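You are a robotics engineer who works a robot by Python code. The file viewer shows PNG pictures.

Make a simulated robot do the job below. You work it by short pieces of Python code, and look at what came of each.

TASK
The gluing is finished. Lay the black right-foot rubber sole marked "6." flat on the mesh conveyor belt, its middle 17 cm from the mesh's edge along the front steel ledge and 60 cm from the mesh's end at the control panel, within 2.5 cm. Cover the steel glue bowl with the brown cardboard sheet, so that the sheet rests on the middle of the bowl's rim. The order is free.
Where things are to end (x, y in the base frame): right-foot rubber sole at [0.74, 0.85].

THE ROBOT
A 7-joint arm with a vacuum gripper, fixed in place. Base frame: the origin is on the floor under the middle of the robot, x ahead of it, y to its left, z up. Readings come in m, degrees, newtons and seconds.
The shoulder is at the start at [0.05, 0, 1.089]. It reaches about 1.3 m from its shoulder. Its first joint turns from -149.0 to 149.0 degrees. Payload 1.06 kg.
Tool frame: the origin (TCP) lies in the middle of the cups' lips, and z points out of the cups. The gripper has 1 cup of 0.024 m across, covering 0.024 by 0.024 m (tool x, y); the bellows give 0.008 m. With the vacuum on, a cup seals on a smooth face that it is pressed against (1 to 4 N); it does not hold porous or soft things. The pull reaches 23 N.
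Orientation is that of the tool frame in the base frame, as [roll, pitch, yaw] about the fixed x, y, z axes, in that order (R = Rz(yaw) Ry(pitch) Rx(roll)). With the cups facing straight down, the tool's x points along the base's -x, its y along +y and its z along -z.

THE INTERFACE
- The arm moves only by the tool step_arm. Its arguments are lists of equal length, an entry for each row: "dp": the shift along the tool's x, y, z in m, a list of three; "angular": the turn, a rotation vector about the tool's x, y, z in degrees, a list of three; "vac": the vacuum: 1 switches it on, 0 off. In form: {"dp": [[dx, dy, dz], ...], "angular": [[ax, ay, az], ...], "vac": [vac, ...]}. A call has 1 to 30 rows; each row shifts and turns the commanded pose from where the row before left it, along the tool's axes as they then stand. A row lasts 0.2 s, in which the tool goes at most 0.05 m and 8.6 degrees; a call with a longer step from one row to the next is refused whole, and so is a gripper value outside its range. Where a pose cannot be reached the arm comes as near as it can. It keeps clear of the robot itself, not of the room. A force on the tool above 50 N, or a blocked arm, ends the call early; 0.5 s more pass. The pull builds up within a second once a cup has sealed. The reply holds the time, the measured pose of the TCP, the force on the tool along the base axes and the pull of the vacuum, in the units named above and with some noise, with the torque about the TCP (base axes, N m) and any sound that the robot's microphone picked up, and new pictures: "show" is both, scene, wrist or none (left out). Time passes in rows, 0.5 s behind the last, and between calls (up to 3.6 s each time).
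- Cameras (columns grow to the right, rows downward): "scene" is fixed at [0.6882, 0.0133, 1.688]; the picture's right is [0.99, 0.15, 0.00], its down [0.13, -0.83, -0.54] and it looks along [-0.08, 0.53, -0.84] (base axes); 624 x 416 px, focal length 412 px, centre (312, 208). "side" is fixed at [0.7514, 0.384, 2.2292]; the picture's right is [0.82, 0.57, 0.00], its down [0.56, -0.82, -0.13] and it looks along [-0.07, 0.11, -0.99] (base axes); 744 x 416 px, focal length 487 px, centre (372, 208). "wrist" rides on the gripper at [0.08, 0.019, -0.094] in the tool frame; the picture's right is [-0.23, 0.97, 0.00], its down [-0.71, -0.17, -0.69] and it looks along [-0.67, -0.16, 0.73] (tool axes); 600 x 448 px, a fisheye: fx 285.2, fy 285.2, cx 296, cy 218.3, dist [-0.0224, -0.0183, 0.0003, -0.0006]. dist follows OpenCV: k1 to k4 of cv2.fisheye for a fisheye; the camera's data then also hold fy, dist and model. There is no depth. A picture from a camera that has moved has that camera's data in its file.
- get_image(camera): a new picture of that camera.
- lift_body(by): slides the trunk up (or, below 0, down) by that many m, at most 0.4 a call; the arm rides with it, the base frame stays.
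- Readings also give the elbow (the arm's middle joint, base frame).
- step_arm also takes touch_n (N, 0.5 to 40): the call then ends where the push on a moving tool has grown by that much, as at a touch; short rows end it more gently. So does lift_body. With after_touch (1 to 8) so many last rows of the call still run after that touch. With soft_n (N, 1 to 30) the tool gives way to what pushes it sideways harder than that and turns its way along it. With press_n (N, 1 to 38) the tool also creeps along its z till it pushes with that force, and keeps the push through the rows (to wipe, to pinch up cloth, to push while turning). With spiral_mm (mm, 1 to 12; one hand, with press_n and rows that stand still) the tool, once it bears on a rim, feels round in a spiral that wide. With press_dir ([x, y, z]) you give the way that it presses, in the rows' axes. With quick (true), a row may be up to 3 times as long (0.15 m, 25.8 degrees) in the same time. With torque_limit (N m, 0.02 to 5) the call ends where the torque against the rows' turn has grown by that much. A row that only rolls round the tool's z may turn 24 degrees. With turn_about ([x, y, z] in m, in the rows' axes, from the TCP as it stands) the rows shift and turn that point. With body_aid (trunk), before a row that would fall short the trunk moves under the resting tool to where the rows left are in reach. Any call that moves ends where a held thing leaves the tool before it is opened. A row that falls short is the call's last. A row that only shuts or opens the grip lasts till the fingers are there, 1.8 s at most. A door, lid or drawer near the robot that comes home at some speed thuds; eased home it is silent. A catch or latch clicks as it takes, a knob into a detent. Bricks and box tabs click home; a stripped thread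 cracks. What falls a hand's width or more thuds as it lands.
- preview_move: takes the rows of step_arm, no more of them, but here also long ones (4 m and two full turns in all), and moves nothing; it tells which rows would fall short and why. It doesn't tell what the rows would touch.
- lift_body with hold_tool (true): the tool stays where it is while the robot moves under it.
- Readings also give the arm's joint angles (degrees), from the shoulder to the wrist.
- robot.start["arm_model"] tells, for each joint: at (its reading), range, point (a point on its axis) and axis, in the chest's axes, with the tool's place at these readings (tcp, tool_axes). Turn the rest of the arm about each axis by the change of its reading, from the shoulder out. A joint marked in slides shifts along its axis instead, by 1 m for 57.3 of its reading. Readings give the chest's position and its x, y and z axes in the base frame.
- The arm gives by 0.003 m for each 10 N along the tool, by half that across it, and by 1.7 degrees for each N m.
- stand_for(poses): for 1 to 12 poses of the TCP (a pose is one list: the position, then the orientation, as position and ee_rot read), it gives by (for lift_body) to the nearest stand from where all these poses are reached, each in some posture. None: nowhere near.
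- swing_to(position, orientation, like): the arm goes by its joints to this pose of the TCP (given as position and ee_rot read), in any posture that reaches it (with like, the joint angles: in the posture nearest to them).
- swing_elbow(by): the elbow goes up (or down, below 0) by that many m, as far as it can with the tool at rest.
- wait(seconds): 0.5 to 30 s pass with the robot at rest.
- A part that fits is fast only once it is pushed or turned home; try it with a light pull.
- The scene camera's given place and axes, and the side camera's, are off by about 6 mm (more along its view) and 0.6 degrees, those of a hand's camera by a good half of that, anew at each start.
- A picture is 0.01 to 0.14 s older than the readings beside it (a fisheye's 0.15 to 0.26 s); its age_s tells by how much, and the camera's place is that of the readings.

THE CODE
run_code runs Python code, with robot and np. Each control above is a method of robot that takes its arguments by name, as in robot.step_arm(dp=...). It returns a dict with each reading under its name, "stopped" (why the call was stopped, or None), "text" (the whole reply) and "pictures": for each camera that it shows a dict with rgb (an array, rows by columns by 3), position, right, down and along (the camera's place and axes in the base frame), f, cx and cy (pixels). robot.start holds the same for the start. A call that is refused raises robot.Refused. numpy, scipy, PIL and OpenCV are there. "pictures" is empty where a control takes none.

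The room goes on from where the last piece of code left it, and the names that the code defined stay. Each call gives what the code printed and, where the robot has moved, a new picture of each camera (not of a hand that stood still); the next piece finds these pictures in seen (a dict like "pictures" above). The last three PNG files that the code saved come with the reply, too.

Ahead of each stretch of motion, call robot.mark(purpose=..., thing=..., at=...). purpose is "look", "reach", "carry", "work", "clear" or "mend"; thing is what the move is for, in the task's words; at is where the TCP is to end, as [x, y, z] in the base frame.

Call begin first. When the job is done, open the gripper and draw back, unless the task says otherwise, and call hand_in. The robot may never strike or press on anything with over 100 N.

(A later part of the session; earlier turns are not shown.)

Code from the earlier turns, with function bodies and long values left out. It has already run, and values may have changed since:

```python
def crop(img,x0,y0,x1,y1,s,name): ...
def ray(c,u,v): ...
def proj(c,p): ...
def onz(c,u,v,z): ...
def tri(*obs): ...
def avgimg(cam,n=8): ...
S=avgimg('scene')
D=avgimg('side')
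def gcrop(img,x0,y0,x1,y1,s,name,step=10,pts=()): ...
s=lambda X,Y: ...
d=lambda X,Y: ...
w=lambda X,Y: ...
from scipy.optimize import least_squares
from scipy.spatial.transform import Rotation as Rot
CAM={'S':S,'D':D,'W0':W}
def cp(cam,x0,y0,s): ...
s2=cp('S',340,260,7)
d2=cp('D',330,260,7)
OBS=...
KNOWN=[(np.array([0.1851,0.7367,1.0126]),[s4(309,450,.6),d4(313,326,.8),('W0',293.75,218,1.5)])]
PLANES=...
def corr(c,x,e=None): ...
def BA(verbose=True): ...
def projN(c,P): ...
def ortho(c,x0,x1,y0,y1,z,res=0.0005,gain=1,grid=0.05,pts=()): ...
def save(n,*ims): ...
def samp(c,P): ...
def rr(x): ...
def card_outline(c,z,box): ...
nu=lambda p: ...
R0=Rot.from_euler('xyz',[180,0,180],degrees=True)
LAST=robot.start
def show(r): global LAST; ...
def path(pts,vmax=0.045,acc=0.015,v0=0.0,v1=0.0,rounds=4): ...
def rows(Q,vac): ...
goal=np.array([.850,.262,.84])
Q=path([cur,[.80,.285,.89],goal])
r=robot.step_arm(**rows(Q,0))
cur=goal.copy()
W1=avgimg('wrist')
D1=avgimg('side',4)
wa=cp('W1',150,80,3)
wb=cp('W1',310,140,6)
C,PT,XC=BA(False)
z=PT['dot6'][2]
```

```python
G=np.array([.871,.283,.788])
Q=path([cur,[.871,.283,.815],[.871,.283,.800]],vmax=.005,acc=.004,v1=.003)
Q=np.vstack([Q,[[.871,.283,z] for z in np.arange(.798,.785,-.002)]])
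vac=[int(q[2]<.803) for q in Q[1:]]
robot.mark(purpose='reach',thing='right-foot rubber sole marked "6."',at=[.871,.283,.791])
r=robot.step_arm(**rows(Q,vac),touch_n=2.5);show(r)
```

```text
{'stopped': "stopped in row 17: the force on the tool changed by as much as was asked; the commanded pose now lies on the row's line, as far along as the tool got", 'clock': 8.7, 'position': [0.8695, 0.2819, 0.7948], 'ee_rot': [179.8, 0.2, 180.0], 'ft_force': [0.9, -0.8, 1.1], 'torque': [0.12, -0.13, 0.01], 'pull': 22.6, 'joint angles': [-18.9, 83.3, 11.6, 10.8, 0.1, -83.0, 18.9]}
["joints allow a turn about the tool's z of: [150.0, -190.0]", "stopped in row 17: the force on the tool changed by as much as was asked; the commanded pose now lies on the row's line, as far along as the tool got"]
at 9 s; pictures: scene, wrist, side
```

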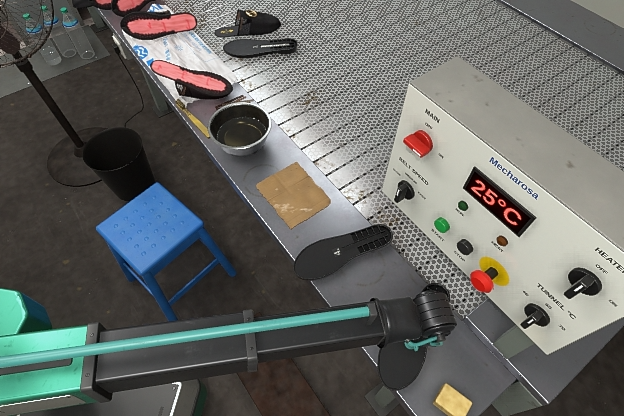

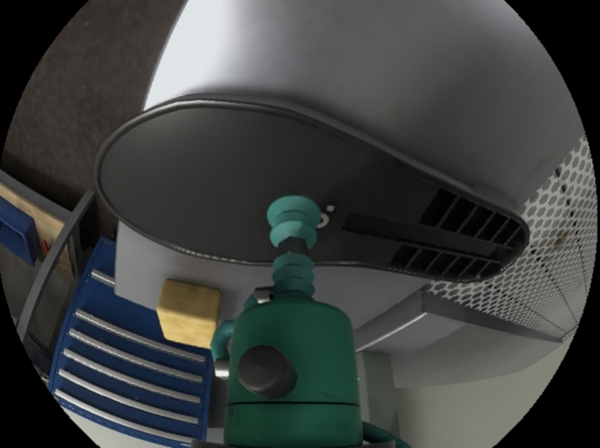

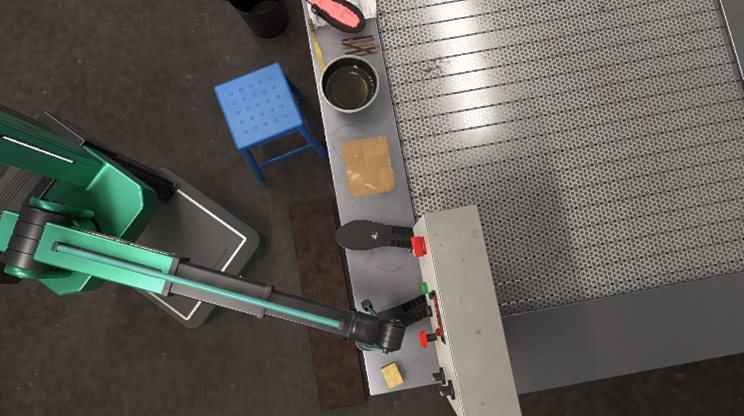

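```python
Wg=avgimg('wrist',4)
xy=lambda n,u,z:np.array([(n-u)*.70711,(n+u)*.70711,z])
cur=np.array([.871,.283,.795])
goal=xy(.775,-.385,.865)
Q=path([cur,cur+[0,0,.045],goal],vmax=.025,acc=.006)
robot.mark(purpose='carry',thing='right-foot rubber sole marked "6."',at=[.728,.829,.788])
r=robot.step_arm(**rows(Q,1));show(r);cur=goal.copy()
```

```text
{'stopped': None, 'clock': 10.7, 'position': [0.8197, 0.2752, 0.8631], 'ee_rot': [-179.9, 0.0, 179.9], 'ft_force': [0.2, -0.3, -1.1], 'torque': [-0.04, 0.02, 0.03], 'pull': 22.8, 'joint angles': [-19.7, 87.7, 10.1, 9.3, -0.1, -87.7, 19.6]}
["joints allow a turn about the tool's z of: [150.0, -190.0]"]
at 11 s; pictures: scene, wrist, side
```

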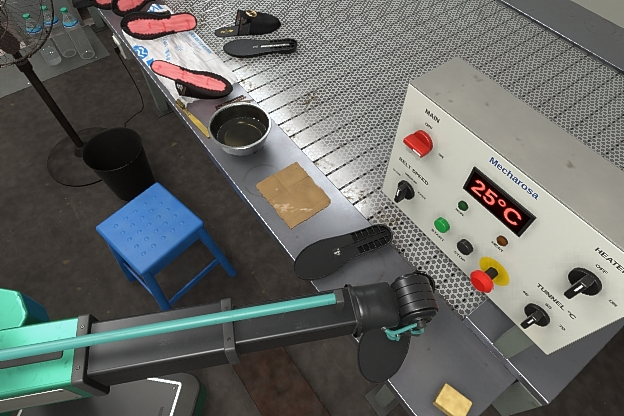

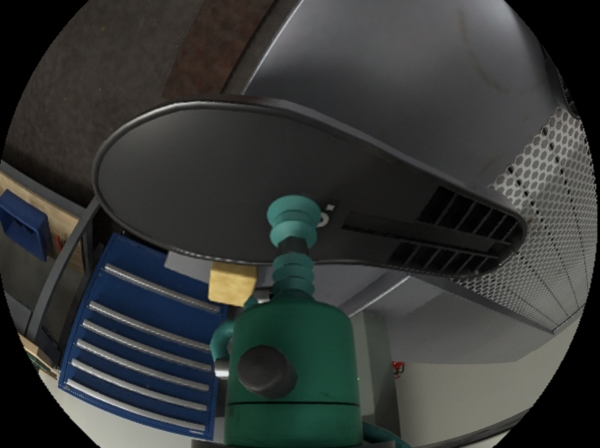

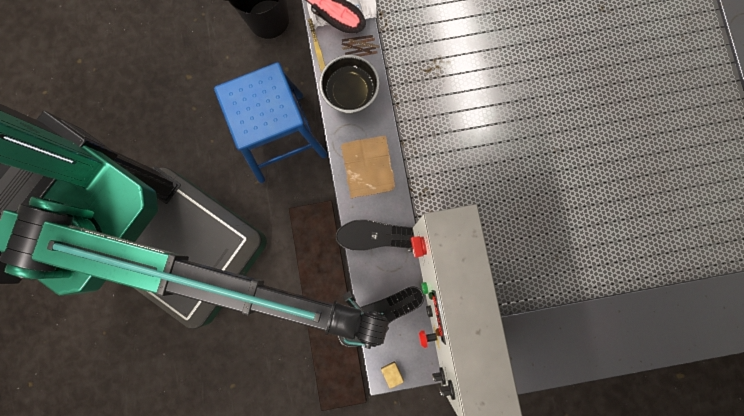

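```python
goal=np.array([.7285,.8295,.812])
Q=path([cur,xy(.77,-.17,.87),xy(.79,.02,.87),[.7285,.8295,.865],goal],vmax=.04,acc=.008)
print(len(Q)-1);print(np.array([nu(q) for q in Q]))
pv=robot.preview_move(**rows(Q,1))['text'];print(pv)
if 'every row' in pv:
    r=robot.step_arm(**rows(Q,1));show(r);cur=goal.copy()
```

```text
23
[[ 0.775 -0.385  0.865]
 [ 0.775 -0.38   0.865]
 [ 0.775 -0.368  0.865]
 [ 0.774 -0.347  0.866]
 [ 0.773 -0.318  0.867]
 [ 0.773 -0.282  0.867]
 [ 0.772 -0.242  0.868]
 [ 0.772 -0.202  0.869]
 [ 0.774 -0.162  0.87 ]
 [ 0.776 -0.123  0.87 ]
 [ 0.779 -0.083  0.87 ]
 [ 0.788 -0.044  0.87 ]
 [ 0.81  -0.011  0.87 ]
 [ 0.842  0.013  0.869]
 [ 0.878  0.029  0.869]
 [ 0.916  0.04   0.868]
 [ 0.956  0.047  0.867]
 [ 0.995  0.054  0.866]
 [ 1.034  0.06   0.863]
 [ 1.07   0.066  0.858]
 [ 1.096  0.07   0.848]
 [ 1.102  0.071  0.829]
 [ 1.102  0.071  0.817]
 [ 1.102  0.071  0.812]]
every row is in reach
{'stopped': None, 'clock': 15.7, 'position': [0.7292, 0.8294, 0.8102], 'ee_rot': [-179.9, 0.0, 179.9], 'ft_force': [-0.6, 0.2, -1.8], 'torque': [-0.04, 0.02, -0.03], 'pull': 22.4, 'joint angles': [-50.6, 85.4, 17.4, 16.7, 0.0, -85.5, 50.6]}
["joints allow a turn about the tool's z of: [120.0, -220.0]"]
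at 16 s; pictures: scene, wrist, side
```

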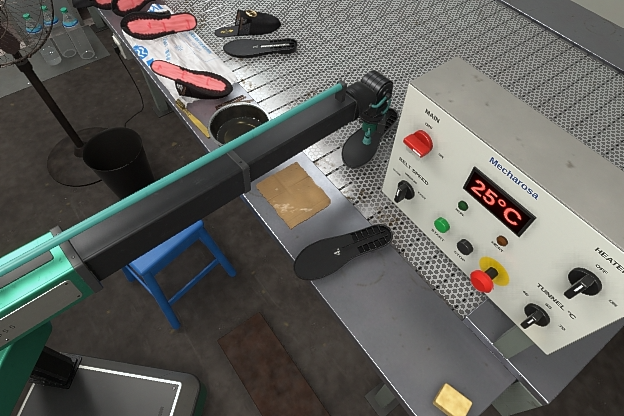

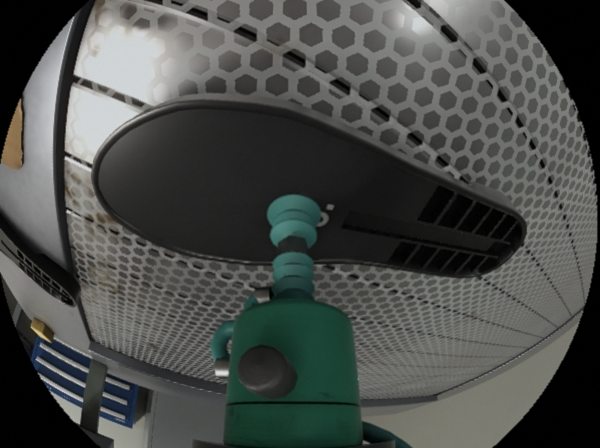

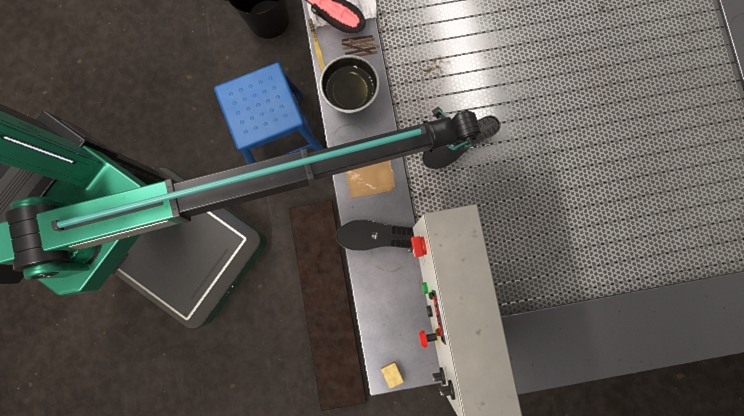

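```python
Q=np.array([[cur[0],cur[1],z] for z in np.r_[.812,.808,.804,.800,.796,np.arange(.793,.775,-.002)]])
robot.mark(purpose='carry',thing='right-foot rubber sole marked "6."',at=[.7285,.8295,.787])
r=robot.step_arm(**rows(Q,1),touch_n=3);show(r)
```

```text
{'stopped': "stopped in row 10: the force on the tool changed by as much as was asked; the commanded pose now lies on the row's line, as far along as the tool got", 'clock': 18.1, 'position': [0.7282, 0.8293, 0.7866], 'ee_rot': [179.6, 0.3, -179.9], 'ft_force': [0.6, 0.0, 0.2], 'torque': [0.13, -0.1, 0.02], 'pull': 22.5, 'joint angles': [-50.7, 84.2, 17.4, 16.7, 0.0, -83.6, 50.6]}
["joints allow a turn about the tool's z of: [120.0, -220.0]", "stopped in row 10: the force on the tool changed by as much as was asked; the commanded pose now lies on the row's line, as far along as the tool got"]
at 18 s; pictures: scene, wrist, side
```

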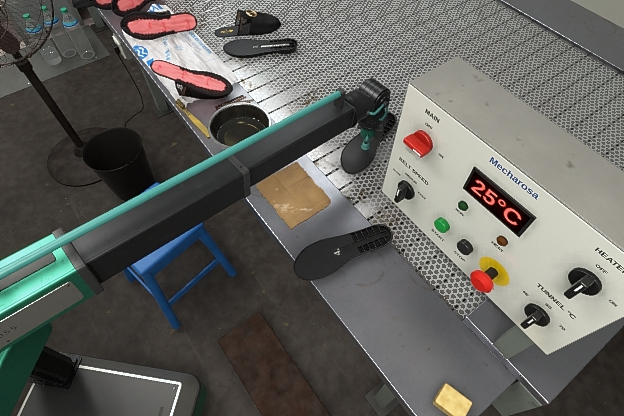

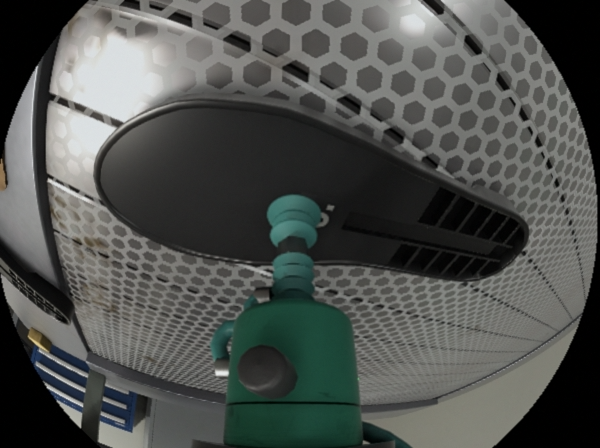

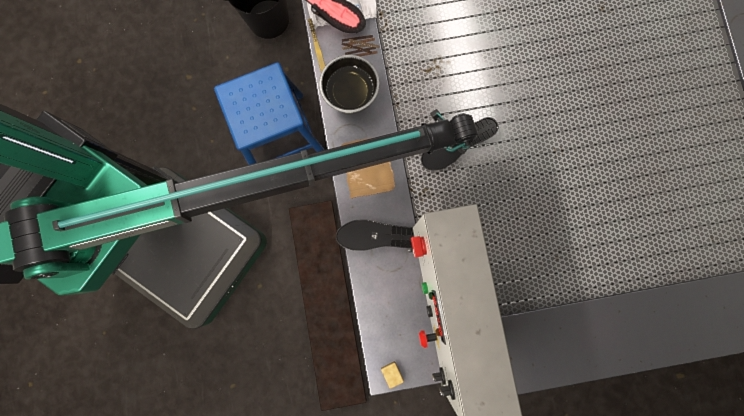

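```python
cur=np.array([.7285,.8295,.787])
robot.mark(purpose='clear',thing='right-foot rubber sole marked "6."',at=[.7285,.8295,.81])
Q=np.array([cur]*5+[cur+[0,0,z] for z in (.003,.011,.023)])
r=robot.step_arm(**rows(Q,0));show(r);cur=Q[-1].copy()
if r['pull']<1 and r['stopped'] is None:
    goal=np.array([.553,.635,.82])
    robot.mark(purpose='reach',thing='brown cardboard sheet',at=[.553,.635,.782])
    Q=path([cur,[.72,.82,.855],[.56,.643,.855],goal],vmax=.045,acc=.014)
    r=robot.step_arm(**rows(Q,0));show(r);cur=goal.copy()
```

```text
{'stopped': None, 'clock': 20.8, 'position': [0.7291, 0.8284, 0.8111], 'ee_rot': [-179.8, -0.1, -179.9], 'ft_force': [-1.0, -0.4, -0.3], 'torque': [-0.03, 0.0, 0.02], 'pull': 0.1, 'joint angles': [-50.7, 85.4, 17.4, 16.7, -0.1, -85.6, 50.6]}
["joints allow a turn about the tool's z of: [120.0, -220.0]"]
{'stopped': None, 'clock': 23.0, 'position': [0.551, 0.6332, 0.8205], 'ee_rot': [-179.8, 0.0, -179.9], 'ft_force': [-0.6, 0.0, 0.3], 'torque': [-0.03, 0.0, -0.04], 'pull': 0.2, 'joint angles': [-51.6, 84.7, 9.8, 9.2, 0.0, -84.8, 51.6]}
["joints allow a turn about the tool's z of: [120.0, -220.0]"]
at 23 s; pictures: scene, wrist, side
```

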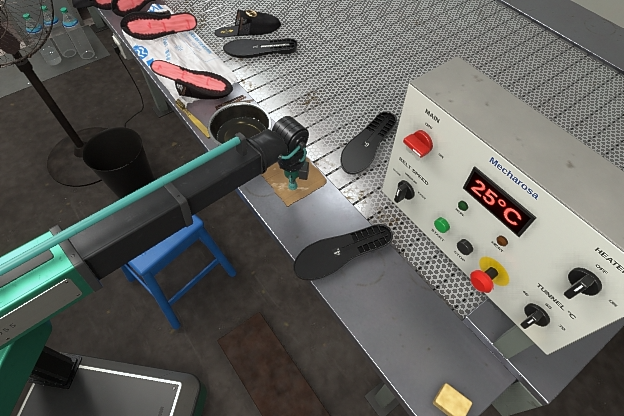

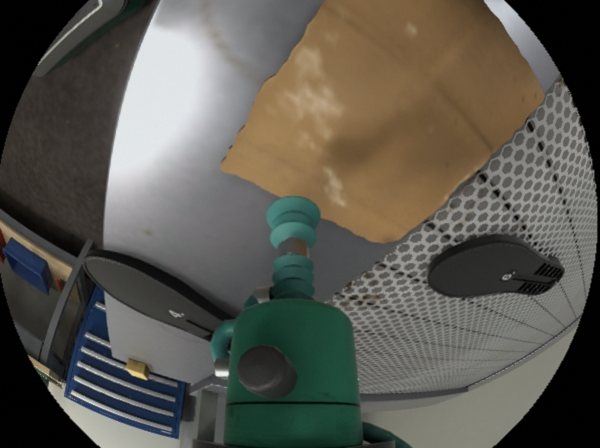

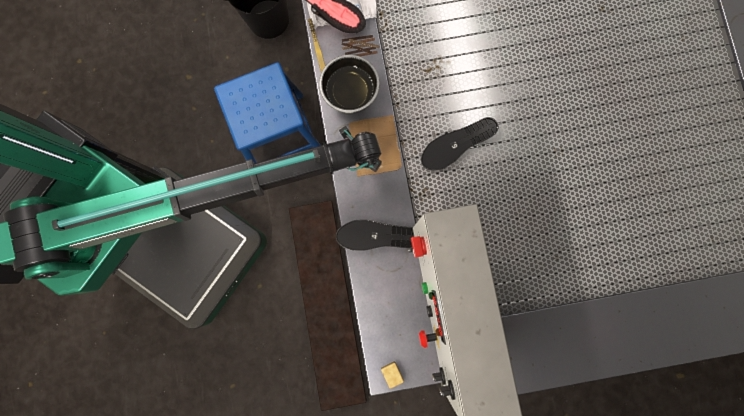

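```python
W2=avgimg('wrist');S2=avgimg('scene');D2=avgimg('side')
cW=lambda w:corr(w,XC[12:18]);cS=lambda w:corr(w,XC[:6]);cD=lambda w:corr(w,XC[6:12])
box=(.40,.68,.55,.85)
save('a.png',ortho(cS(S2),*box,.782),ortho(cD(D2),*box,.782),ortho(cW(W2),*box,.782))
print(card_outline(cW(W2),.782,box))
save('b.png',ortho(cS(S2),.62,.86,.70,1.0,.787,pts=[(.74,.85)],gain=1.3),ortho(cD(D2),.62,.86,.70,1.0,.787,pts=[(.74,.85)],gain=1.3))
df=np.clip(np.abs(D2['rgb'].astype(int)-D['rgb'])*3,0,255).astype(np.uint8);ds=np.clip(np.abs(S2['rgb'].astype(int)-S['rgb'])*3,0,255).astype(np.uint8)
save('c.png',df,ds)
```

```text
(array([0.5361, 0.698 ]), array([0.5301, 0.6981]), array([0.168 , 0.1388]), 45.9)
at 23 s; pictures: a.png, b.png, c.png
```

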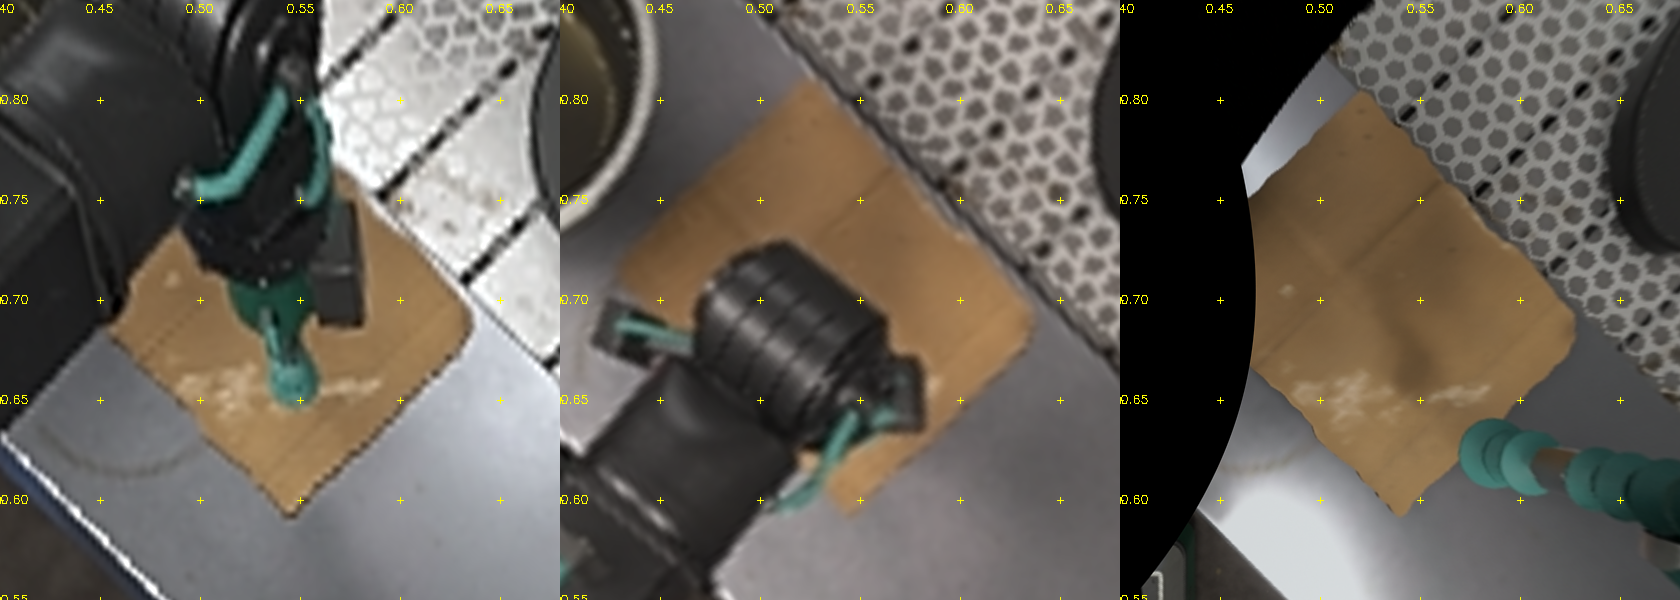

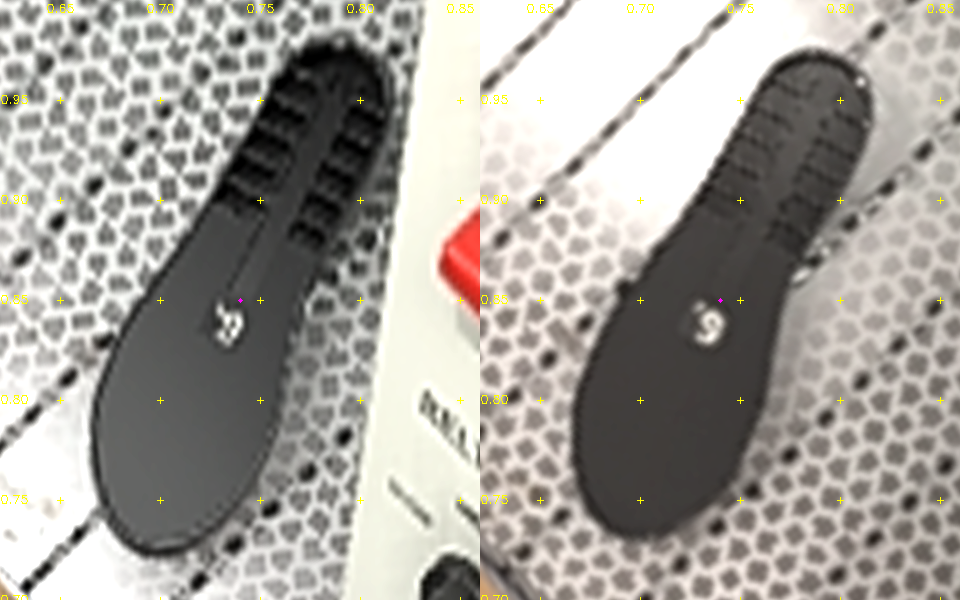

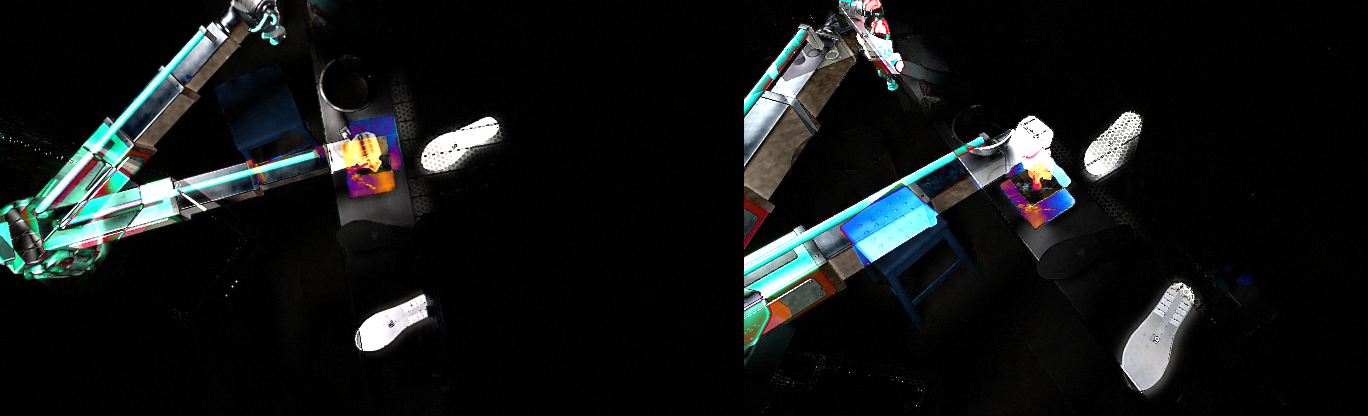

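```python
gcrop(W2['rgb'],120,0,600,380,3,'a.png',20)
gcrop(S2['rgb'],250,105,400,240,7,'b.png',10,[proj(cS(S2),[.552,.634,.8205])-.5])
gcrop(D2['rgb'],335,100,505,215,7,'c.png',10)
print(W2['position'],W2['along'],W2['right'])
```

```text
[0.4727 0.6517 0.9149] [ 0.6658 -0.1619 -0.7284] [ 0.233   0.9725 -0.0031]
at 23 s; pictures: a.png, b.png, c.png
```

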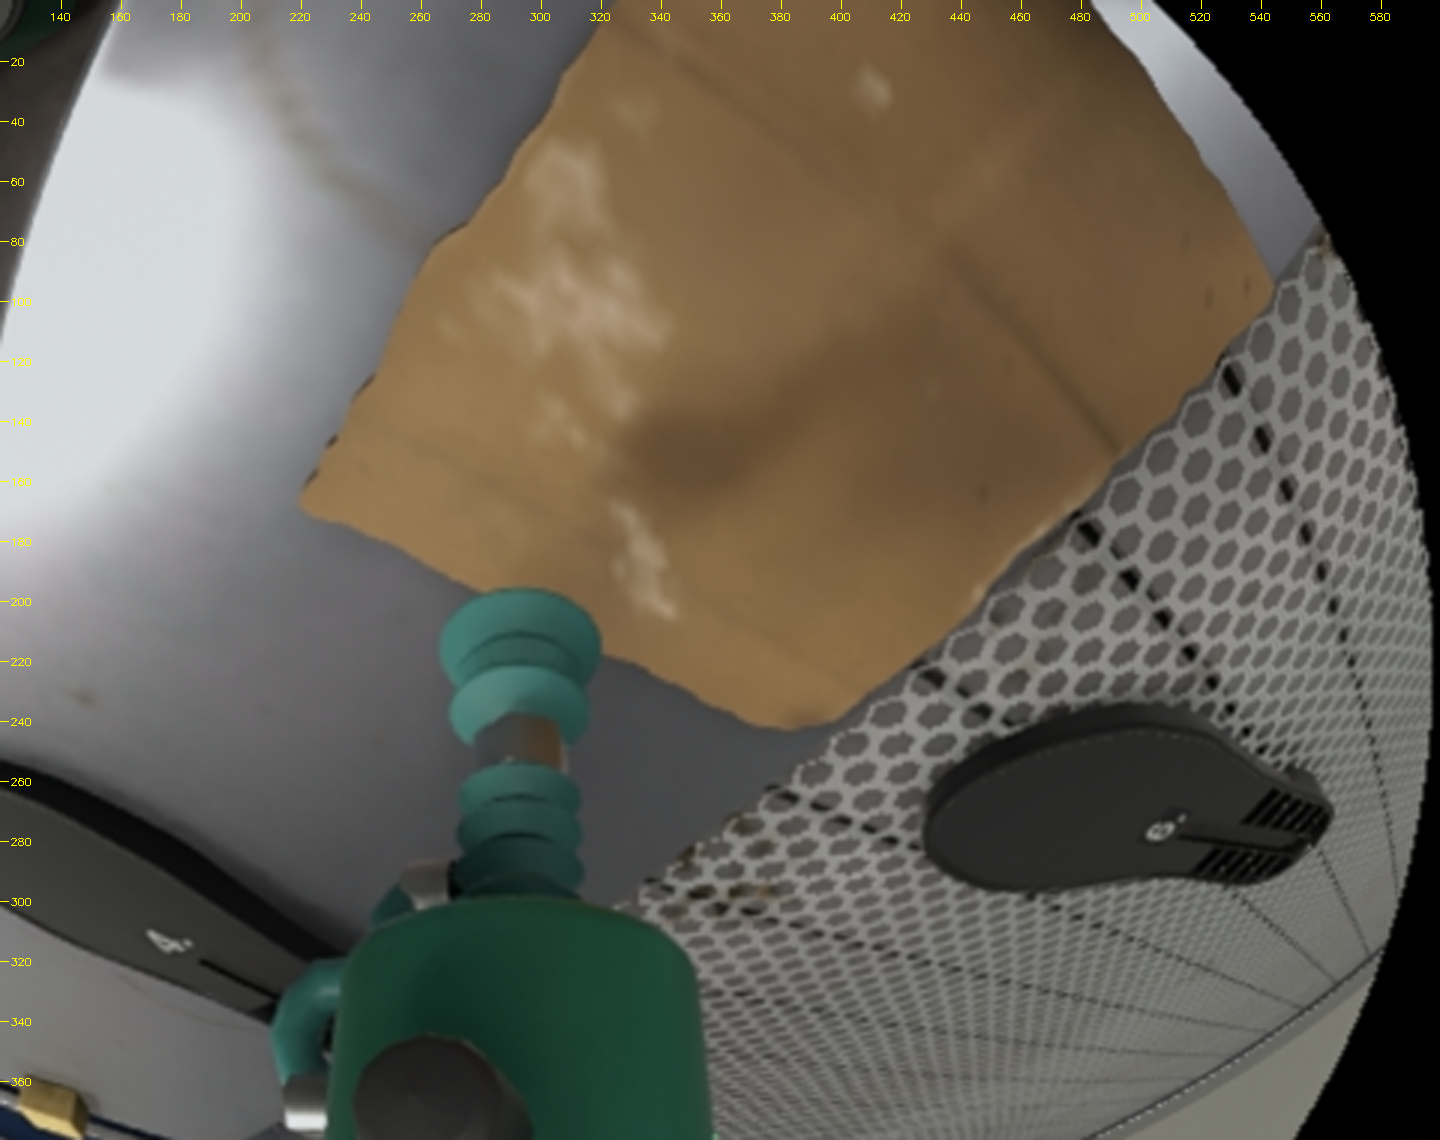

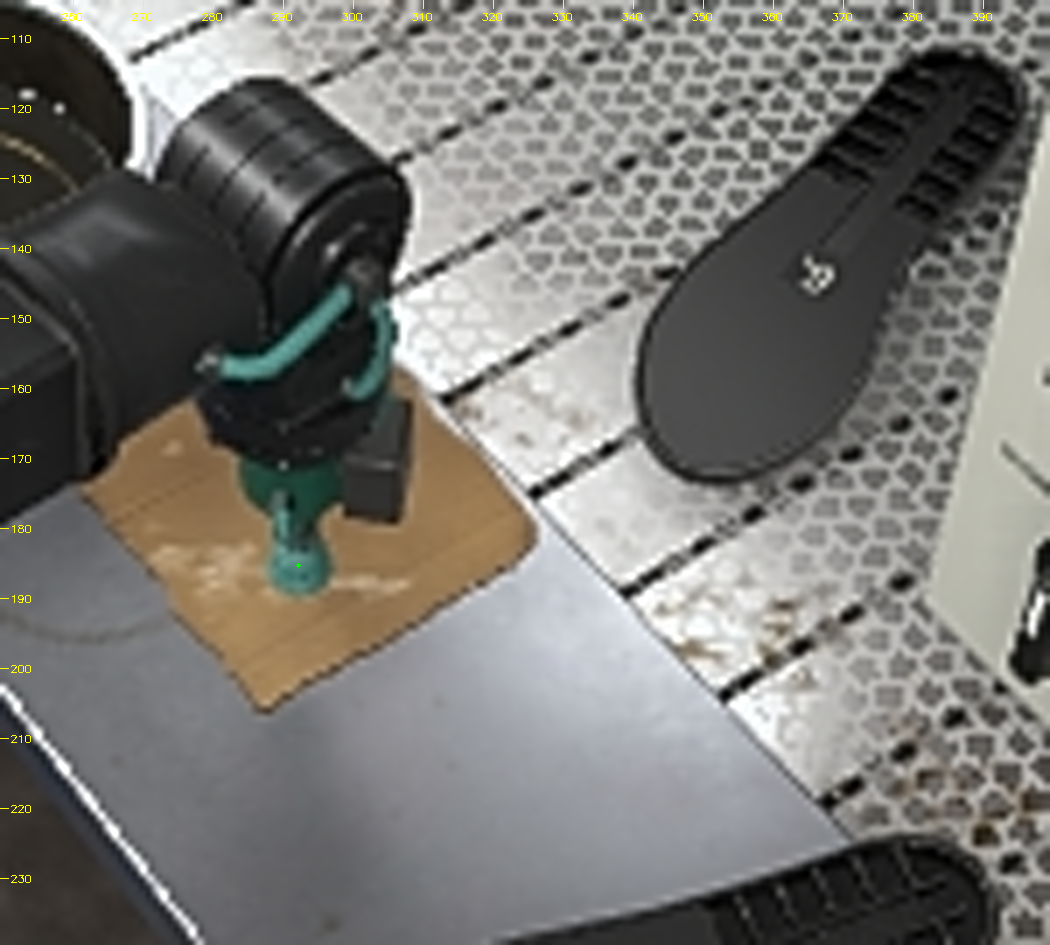

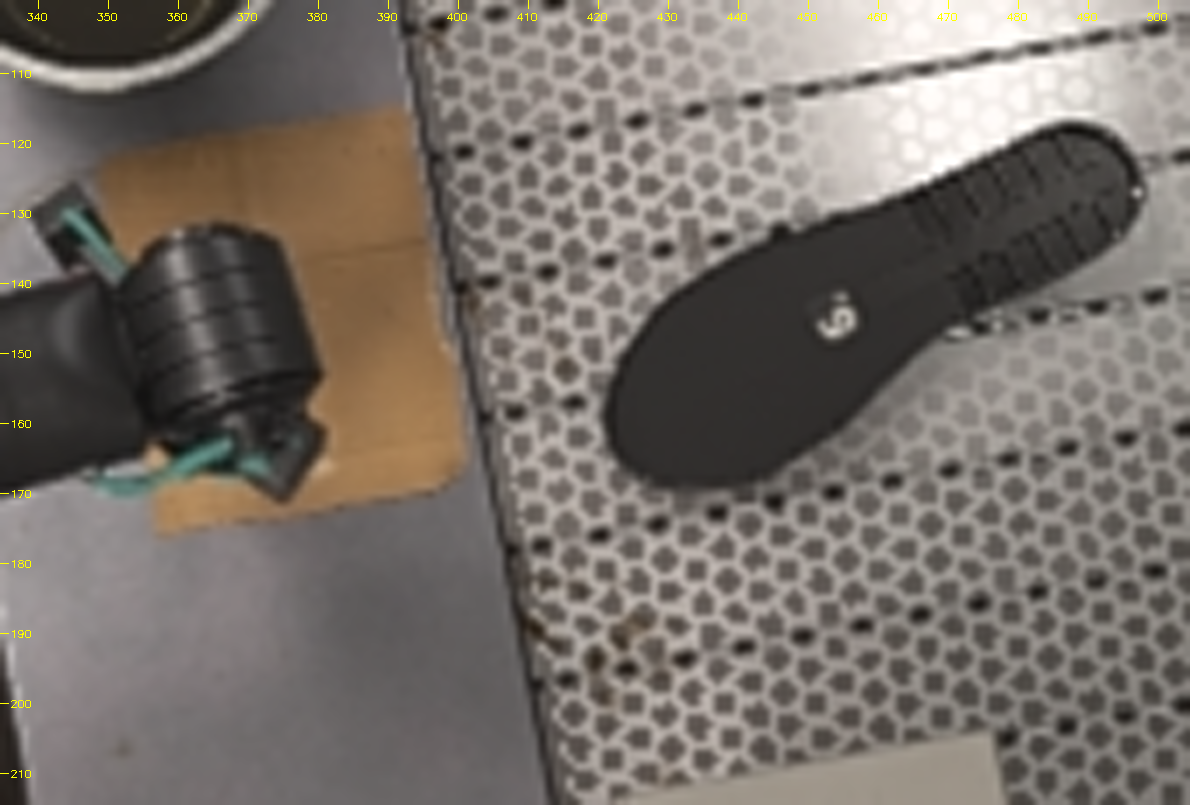

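```python
CAM['W2']=W2
wc=cp('W2',120,0,3);s8=cp('S',250,105,7);d8=cp('D',335,100,7)
OBS['n1']=[wc(298,508,1),s8(264,714),d8(157,539)]
OBS['n2']=[wc(1277,294,1),d8(405,104)]
OBS['ndot']=[wc(873,89,1),s8(173,446,.3)]
OBS['ndot2']=[wc(1248,286,.7),d8(387,121,.4)]
OBS['nstreak']=[wc(672,612,1),s8(408,583,.6),d8(330,467,.6)]
OBS['ncrease']=[wc(1122,455,1),d8(425,241,.6)]
OBS['spot'].append(wc(80,697,.7));OBS['dot4'].append(wc(187,944,.5))
OBS['dot6b']=[wc(1181,818,.5),s8(812,260,.4),d8(841,299,.4)]
OBS['sixb']=[wc(1160,829,.7),s8(818,278,.5),d8(836,322,.5)]
PLANES['card']=(['c1','c2','c3','cdot','cdot2','n1','n2','ndot','ndot2','nstreak','ncrease'],.001)
KNOWN.append((np.array([.5522,.6335,.8207]),[s8(298,569,.6)]))
C,PT,XC=BA(False)
for k in ['dot6','dot6b','dot4','spot','spot2','c1','c2','n1','n2','ndot','cdot','rust']: print(k,PT[k].round(4))
f=least_squares(rr,[.38,.83,.85,.07]);print(f.x,np.round(f.fun,4));BOWL=f.x
zc=PT['n1'][2]
oc=[card_outline(C[k],zc,(.42,.68,.5,.77)) for k in 'SD'];print(oc)
print('shift',PT['n1']-PT['c1'],PT['n2']-PT['c2'],PT['ndot']-PT['cdot'])
save('a.png',ortho(cS(S2),*box,zc),ortho(cD(D2),*box,zc),ortho(C['W2'],*box,zc))
ring=[(BOWL[0]+BOWL[3]*np.cos(a),BOWL[1]+BOWL[3]*np.sin(a)) for a in np.arange(0,6.28,.2)]
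save('b.png',*[ortho(C[k],.26,.48,.69,.91,BOWL[2],pts=ring) for k in ['S','D','W0']])
```

```text
known S [0.2 0. ]
known D [ 0.5 -0.7]
known W0 [-0.7 -0.8]
known S [ 0.5 -0.6]
cost 33.56464511153838 cam [ 1.5 -0.6 -0.4  0.9  0.1 -0.4  1.2 -0.3 -0.3  0.3 -1.2 -0.   0.5 -1.4
 -1.4 -0.1  0.6 -0.1]
dot6 [0.8695 0.2973 0.7957]
dot6b [0.7292 0.8474 0.7834]
dot4 [0.6902 0.4819 0.7926]
spot [0.5837 0.5075 0.7784]
spot2 [1.0343 0.2648 0.7789]
c1 [0.5649 0.5243 0.7817]
c2 [0.5425 0.7464 0.7819]
n1 [0.5439 0.5918 0.7811]
n2 [0.5235 0.8122 0.7819]
ndot [0.4848 0.7088 0.7821]
cdot [0.504  0.6428 0.7817]
rust [0.5278 0.9969 0.7698]
[0.37082248 0.8007755  0.84554262 0.08125373] [ 0.0019  0.0002  0.0018  0.0002  0.0006  0.0037 -0.002   0.0011 -0.0004
 -0.001  -0.0005  0.0005 -0.0003  0.0003  0.0006  0.0007 -0.0028 -0.0001
 -0.0011  0.0003 -0.0002 -0.0024 -0.001 ]
[(array([0.5511, 0.635 ]), array([0.5515, 0.635 ]), array([0.1761, 0.1421]), 45.0), (array([0.5523, 0.6363]), array([0.5523, 0.6362]), array([0.1775, 0.1442]), 45.0)]
shift [-0.02098854  0.06746683 -0.00061171] [-1.89943471e-02  6.58351075e-02 -1.63773662e-05] [-0.01923582  0.06598105  0.00040189]
at 23 s; pictures: a.png, b.png
```

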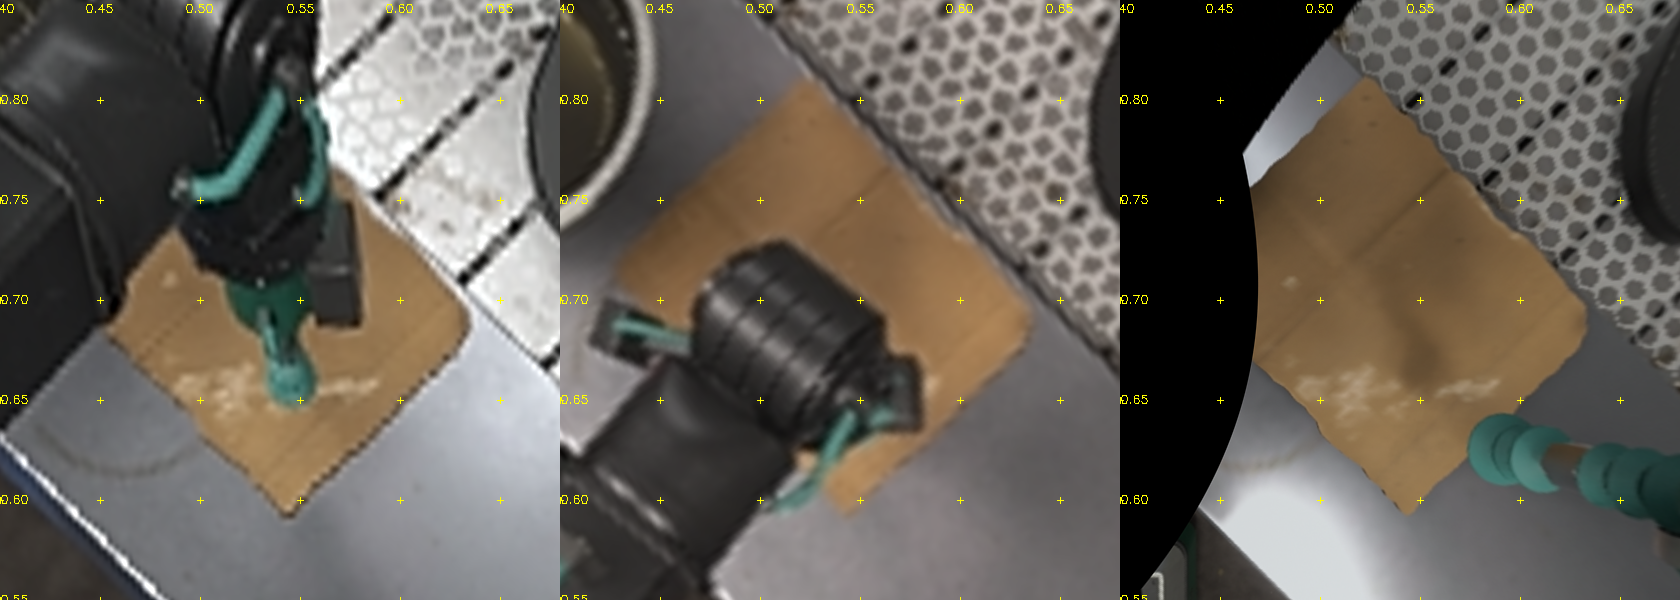

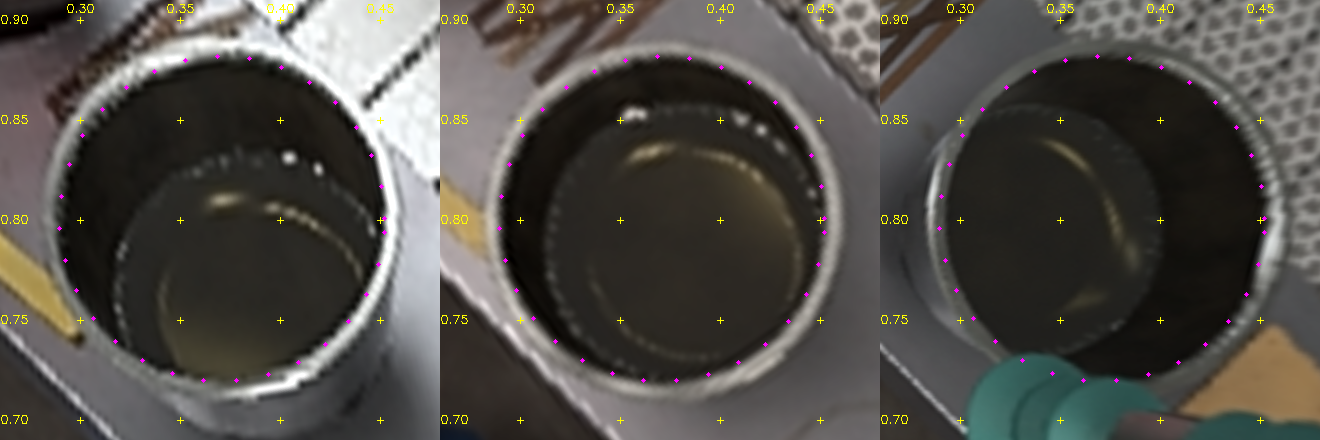

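```python
YAW=0.0
def rows(Q,vac,turn=0.0):
    d=np.diff(Q,axis=0);n=len(d);w=np.linalg.norm(d,axis=1);a=turn*w/max(w.sum(),1e-9)
    y=YAW+np.r_[0,np.cumsum(a)[:-1]]
    dp=[(Rot.from_euler('z',yy,degrees=True)*R0).inv().apply(dd).round(5).tolist() for yy,dd in zip(y,d)]
    return dict(dp=dp,angular=[[0,0,float(-aa)] for aa in a],vac=[vac]*n if np.isscalar(vac) else vac)
cur=np.array([.5524,.6338,.8205])
goal=np.array([.532,.702,.797])
Q=path([cur,[.532,.702,.818],goal],vmax=.018,acc=.008)
robot.mark(purpose='reach',thing='brown cardboard sheet',at=[.532,.702,.782])
r=robot.step_arm(**rows(Q,0,30));show(r);cur=goal.copy();YAW=30.
W3=avgimg('wrist',4)
save('a.png',ortho(cW(W3),*box,.782,pts=[r['position'],PT['n1'],PT['n2'],PT['ndot']]))
```

```text
{'stopped': None, 'clock': 24.7, 'position': [0.5308, 0.7029, 0.7958], 'ee_rot': [-180.0, 0.0, -149.8], 'ft_force': [-0.7, -0.3, -0.4], 'torque': [0.01, -0.03, 0.0], 'pull': 0.1, 'joint angles': [-55.6, 83.3, 11.1, 10.5, 0.0, -83.3, 25.5]}
["joints allow a turn about the tool's z of: [140.0, -190.0]"]
at 25 s; pictures: scene, wrist, side, a.png
```

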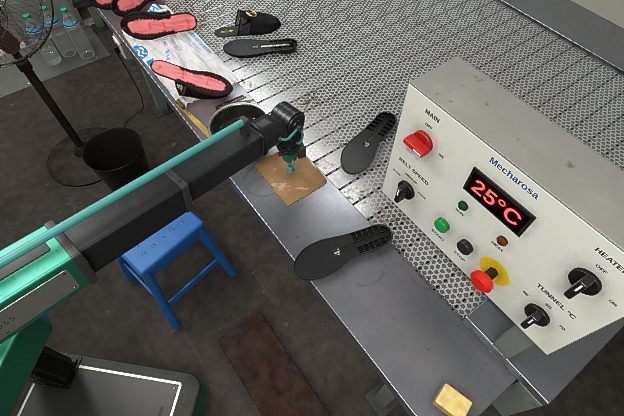

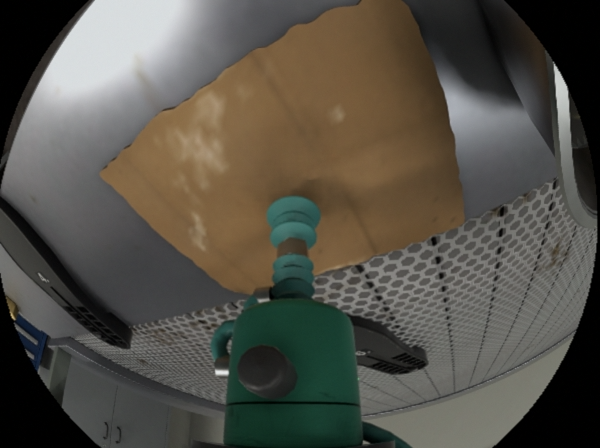

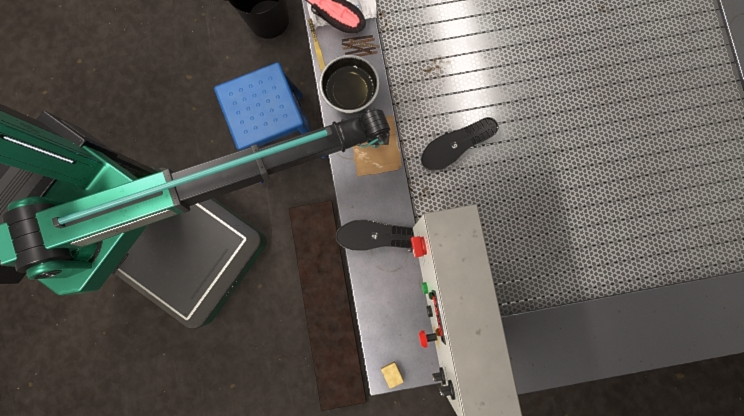

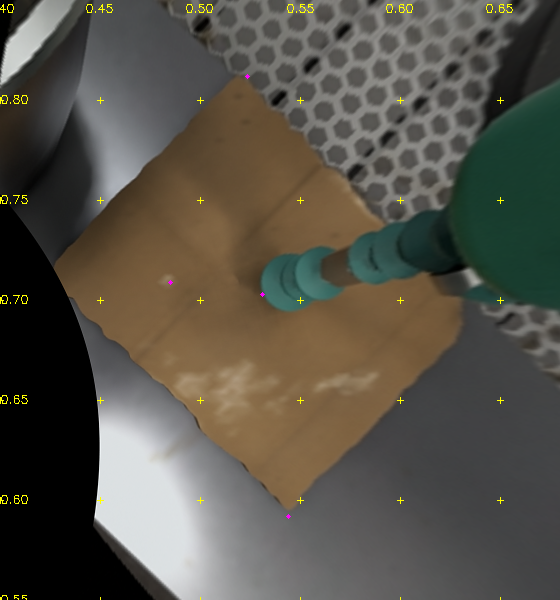

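```python
Q=np.array([[cur[0],cur[1],z] for z in np.r_[.797,.793,.790,np.arange(.787,.774,-.0015)]])
r=robot.step_arm(**rows(Q,1),touch_n=2.5);show(r)
```

```text
{'stopped': "stopped in row 10: the force on the tool changed by as much as was asked; the commanded pose now lies on the row's line, as far along as the tool got", 'clock': 27.1, 'position': [0.5314, 0.7043, 0.781], 'ee_rot': [-180.0, 0.0, -149.8], 'ft_force': [-1.1, -1.1, 0.1], 'torque': [-0.03, -0.01, -0.01], 'pull': 22.8, 'joint angles': [-55.6, 82.3, 11.2, 10.6, 0.0, -82.3, 25.5]}
["joints allow a turn about the tool's z of: [140.0, -190.0]", "stopped in row 10: the force on the tool changed by as much as was asked; the commanded pose now lies on the row's line, as far along as the tool got"]
at 27 s; pictures: scene, wrist, side
```

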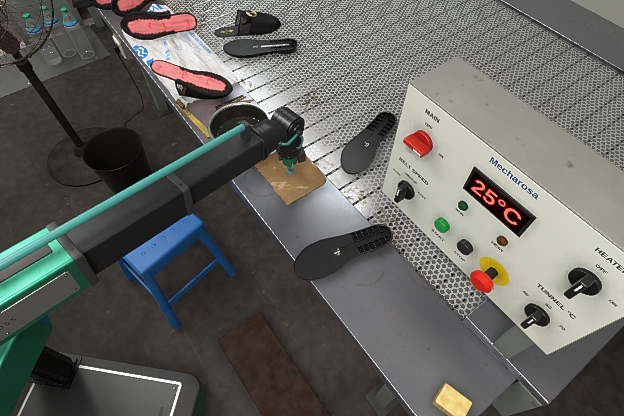

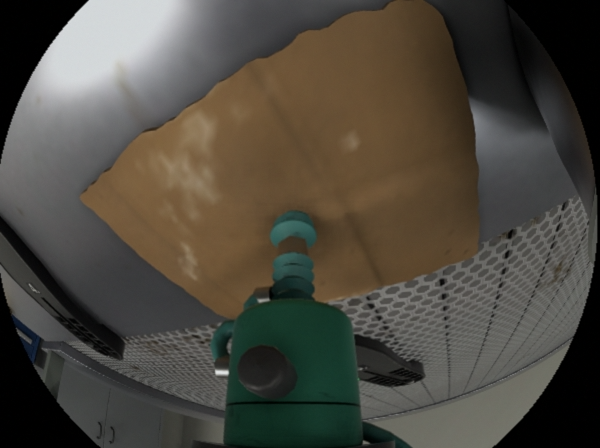

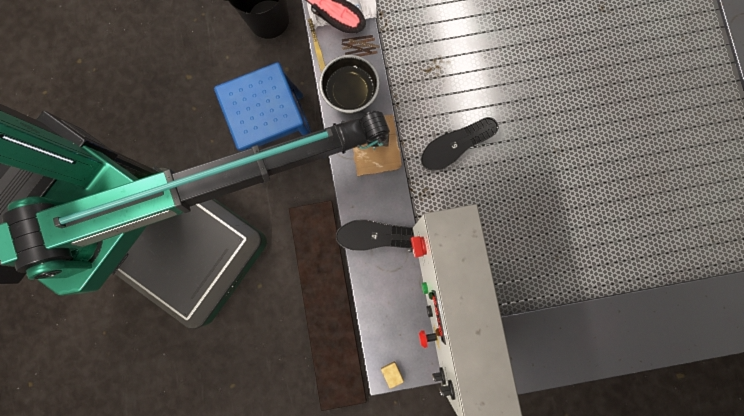

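```python
W4=avgimg('wrist',4)
cur=np.array([.5314,.7035,.781]);n0,u0,_=nu(cur)
goal=np.array([.3715,.8025,.868])
Q=path([cur,xy(n0,u0-.012,.815),xy(n0,u0-.022,.895),[.385,.794,.895],goal],vmax=.03,acc=.008)
print(np.array([nu(q) for q in Q]))
robot.mark(purpose='carry',thing='brown cardboard sheet',at=[.3715,.8025,.851])
r=robot.step_arm(**rows(Q,1));show(r);cur=goal.copy()
W5=avgimg('wrist',4);S5=avgimg('scene',4);D5=avgimg('side',4)
bx=(.24,.50,.67,.93);zz=r['position'][2]+.001
print(card_outline(cW(W5),zz,bx))
save('a.png',*[ortho(c,*bx,zz,pts=[BOWL]) for c in (cS(S5),cD(D5),cW(W5))])
```

```text
[[0.873 0.122 0.781]
 [0.873 0.12  0.785]
 [0.873 0.116 0.797]
 [0.873 0.111 0.817]
 [0.873 0.106 0.844]
 [0.872 0.109 0.873]
 [0.866 0.134 0.888]
 [0.86  0.163 0.894]
 [0.854 0.192 0.895]
 [0.848 0.221 0.895]
 [0.842 0.251 0.893]
 [0.836 0.278 0.89 ]
 [0.832 0.296 0.883]
 [0.831 0.303 0.872]
 [0.83  0.305 0.868]]
{'stopped': None, 'clock': 30.3, 'position': [0.3707, 0.8032, 0.8674], 'ee_rot': [-180.0, 0.0, -149.9], 'ft_force': [0.0, 0.2, 0.3], 'torque': [-0.03, 0.01, 0.0], 'pull': 22.7, 'joint angles': [-68.2, 88.1, 11.3, 10.8, 0.0, -88.1, 38.1]}
["joints allow a turn about the tool's z of: [130.0, -210.0]"]
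(array([0.3695, 0.8062]), array([0.3727, 0.8135]), array([0.2075, 0.1567]), 46.3)
at 30 s; pictures: scene, wrist, side, a.png
```

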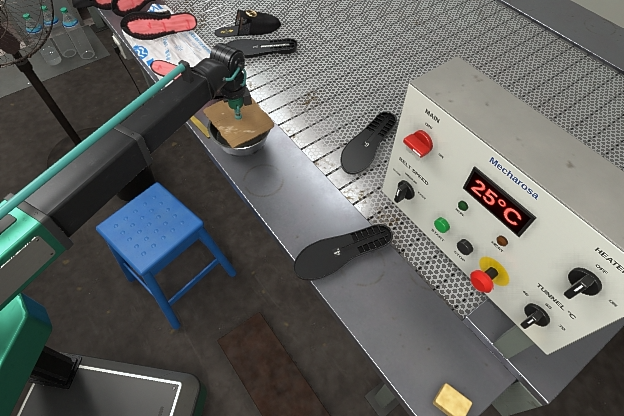

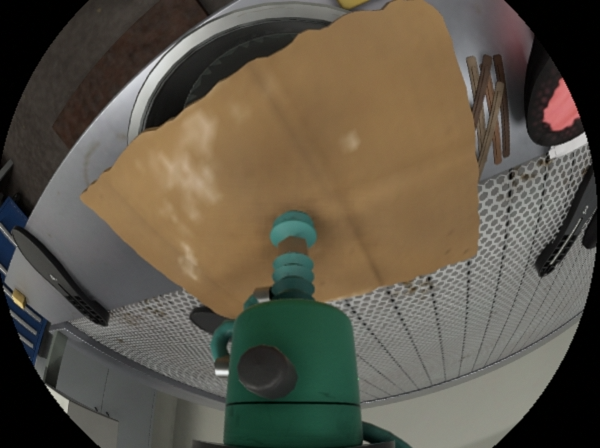

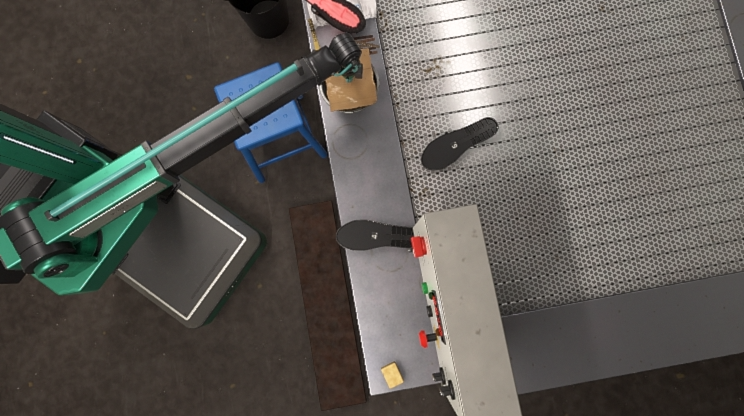

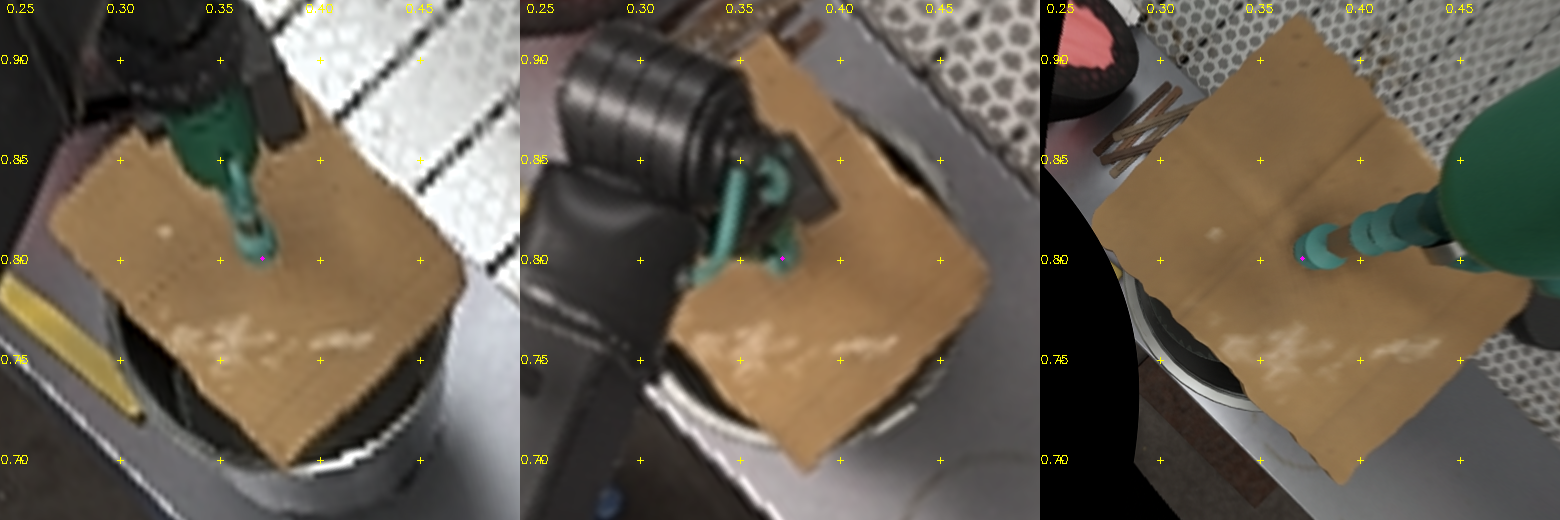

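```python
Q=np.array([[cur[0],cur[1],z] for z in np.r_[.868,.864,.860,np.arange(.857,.837,-.0015)]])
r=robot.step_arm(**rows(Q,1),touch_n=2.0);show(r)
```

```text
{'stopped': "stopped in row 13: the force on the tool changed by as much as was asked; the commanded pose now lies on the row's line, as far along as the tool got", 'clock': 33.4, 'position': [0.3731, 0.8017, 0.8439], 'ee_rot': [-180.0, 0.0, -149.8], 'ft_force': [0.7, -0.3, 0.6], 'torque': [0.01, 0.02, 0.01], 'pull': 22.9, 'joint angles': [-68.1, 86.6, 11.3, 10.8, 0.0, -86.6, 37.9]}
["joints allow a turn about the tool's z of: [130.0, -210.0]", "stopped in row 13: the force on the tool changed by as much as was asked; the commanded pose now lies on the row's line, as far along as the tool got"]
at 33 s; pictures: scene, wrist, side
```

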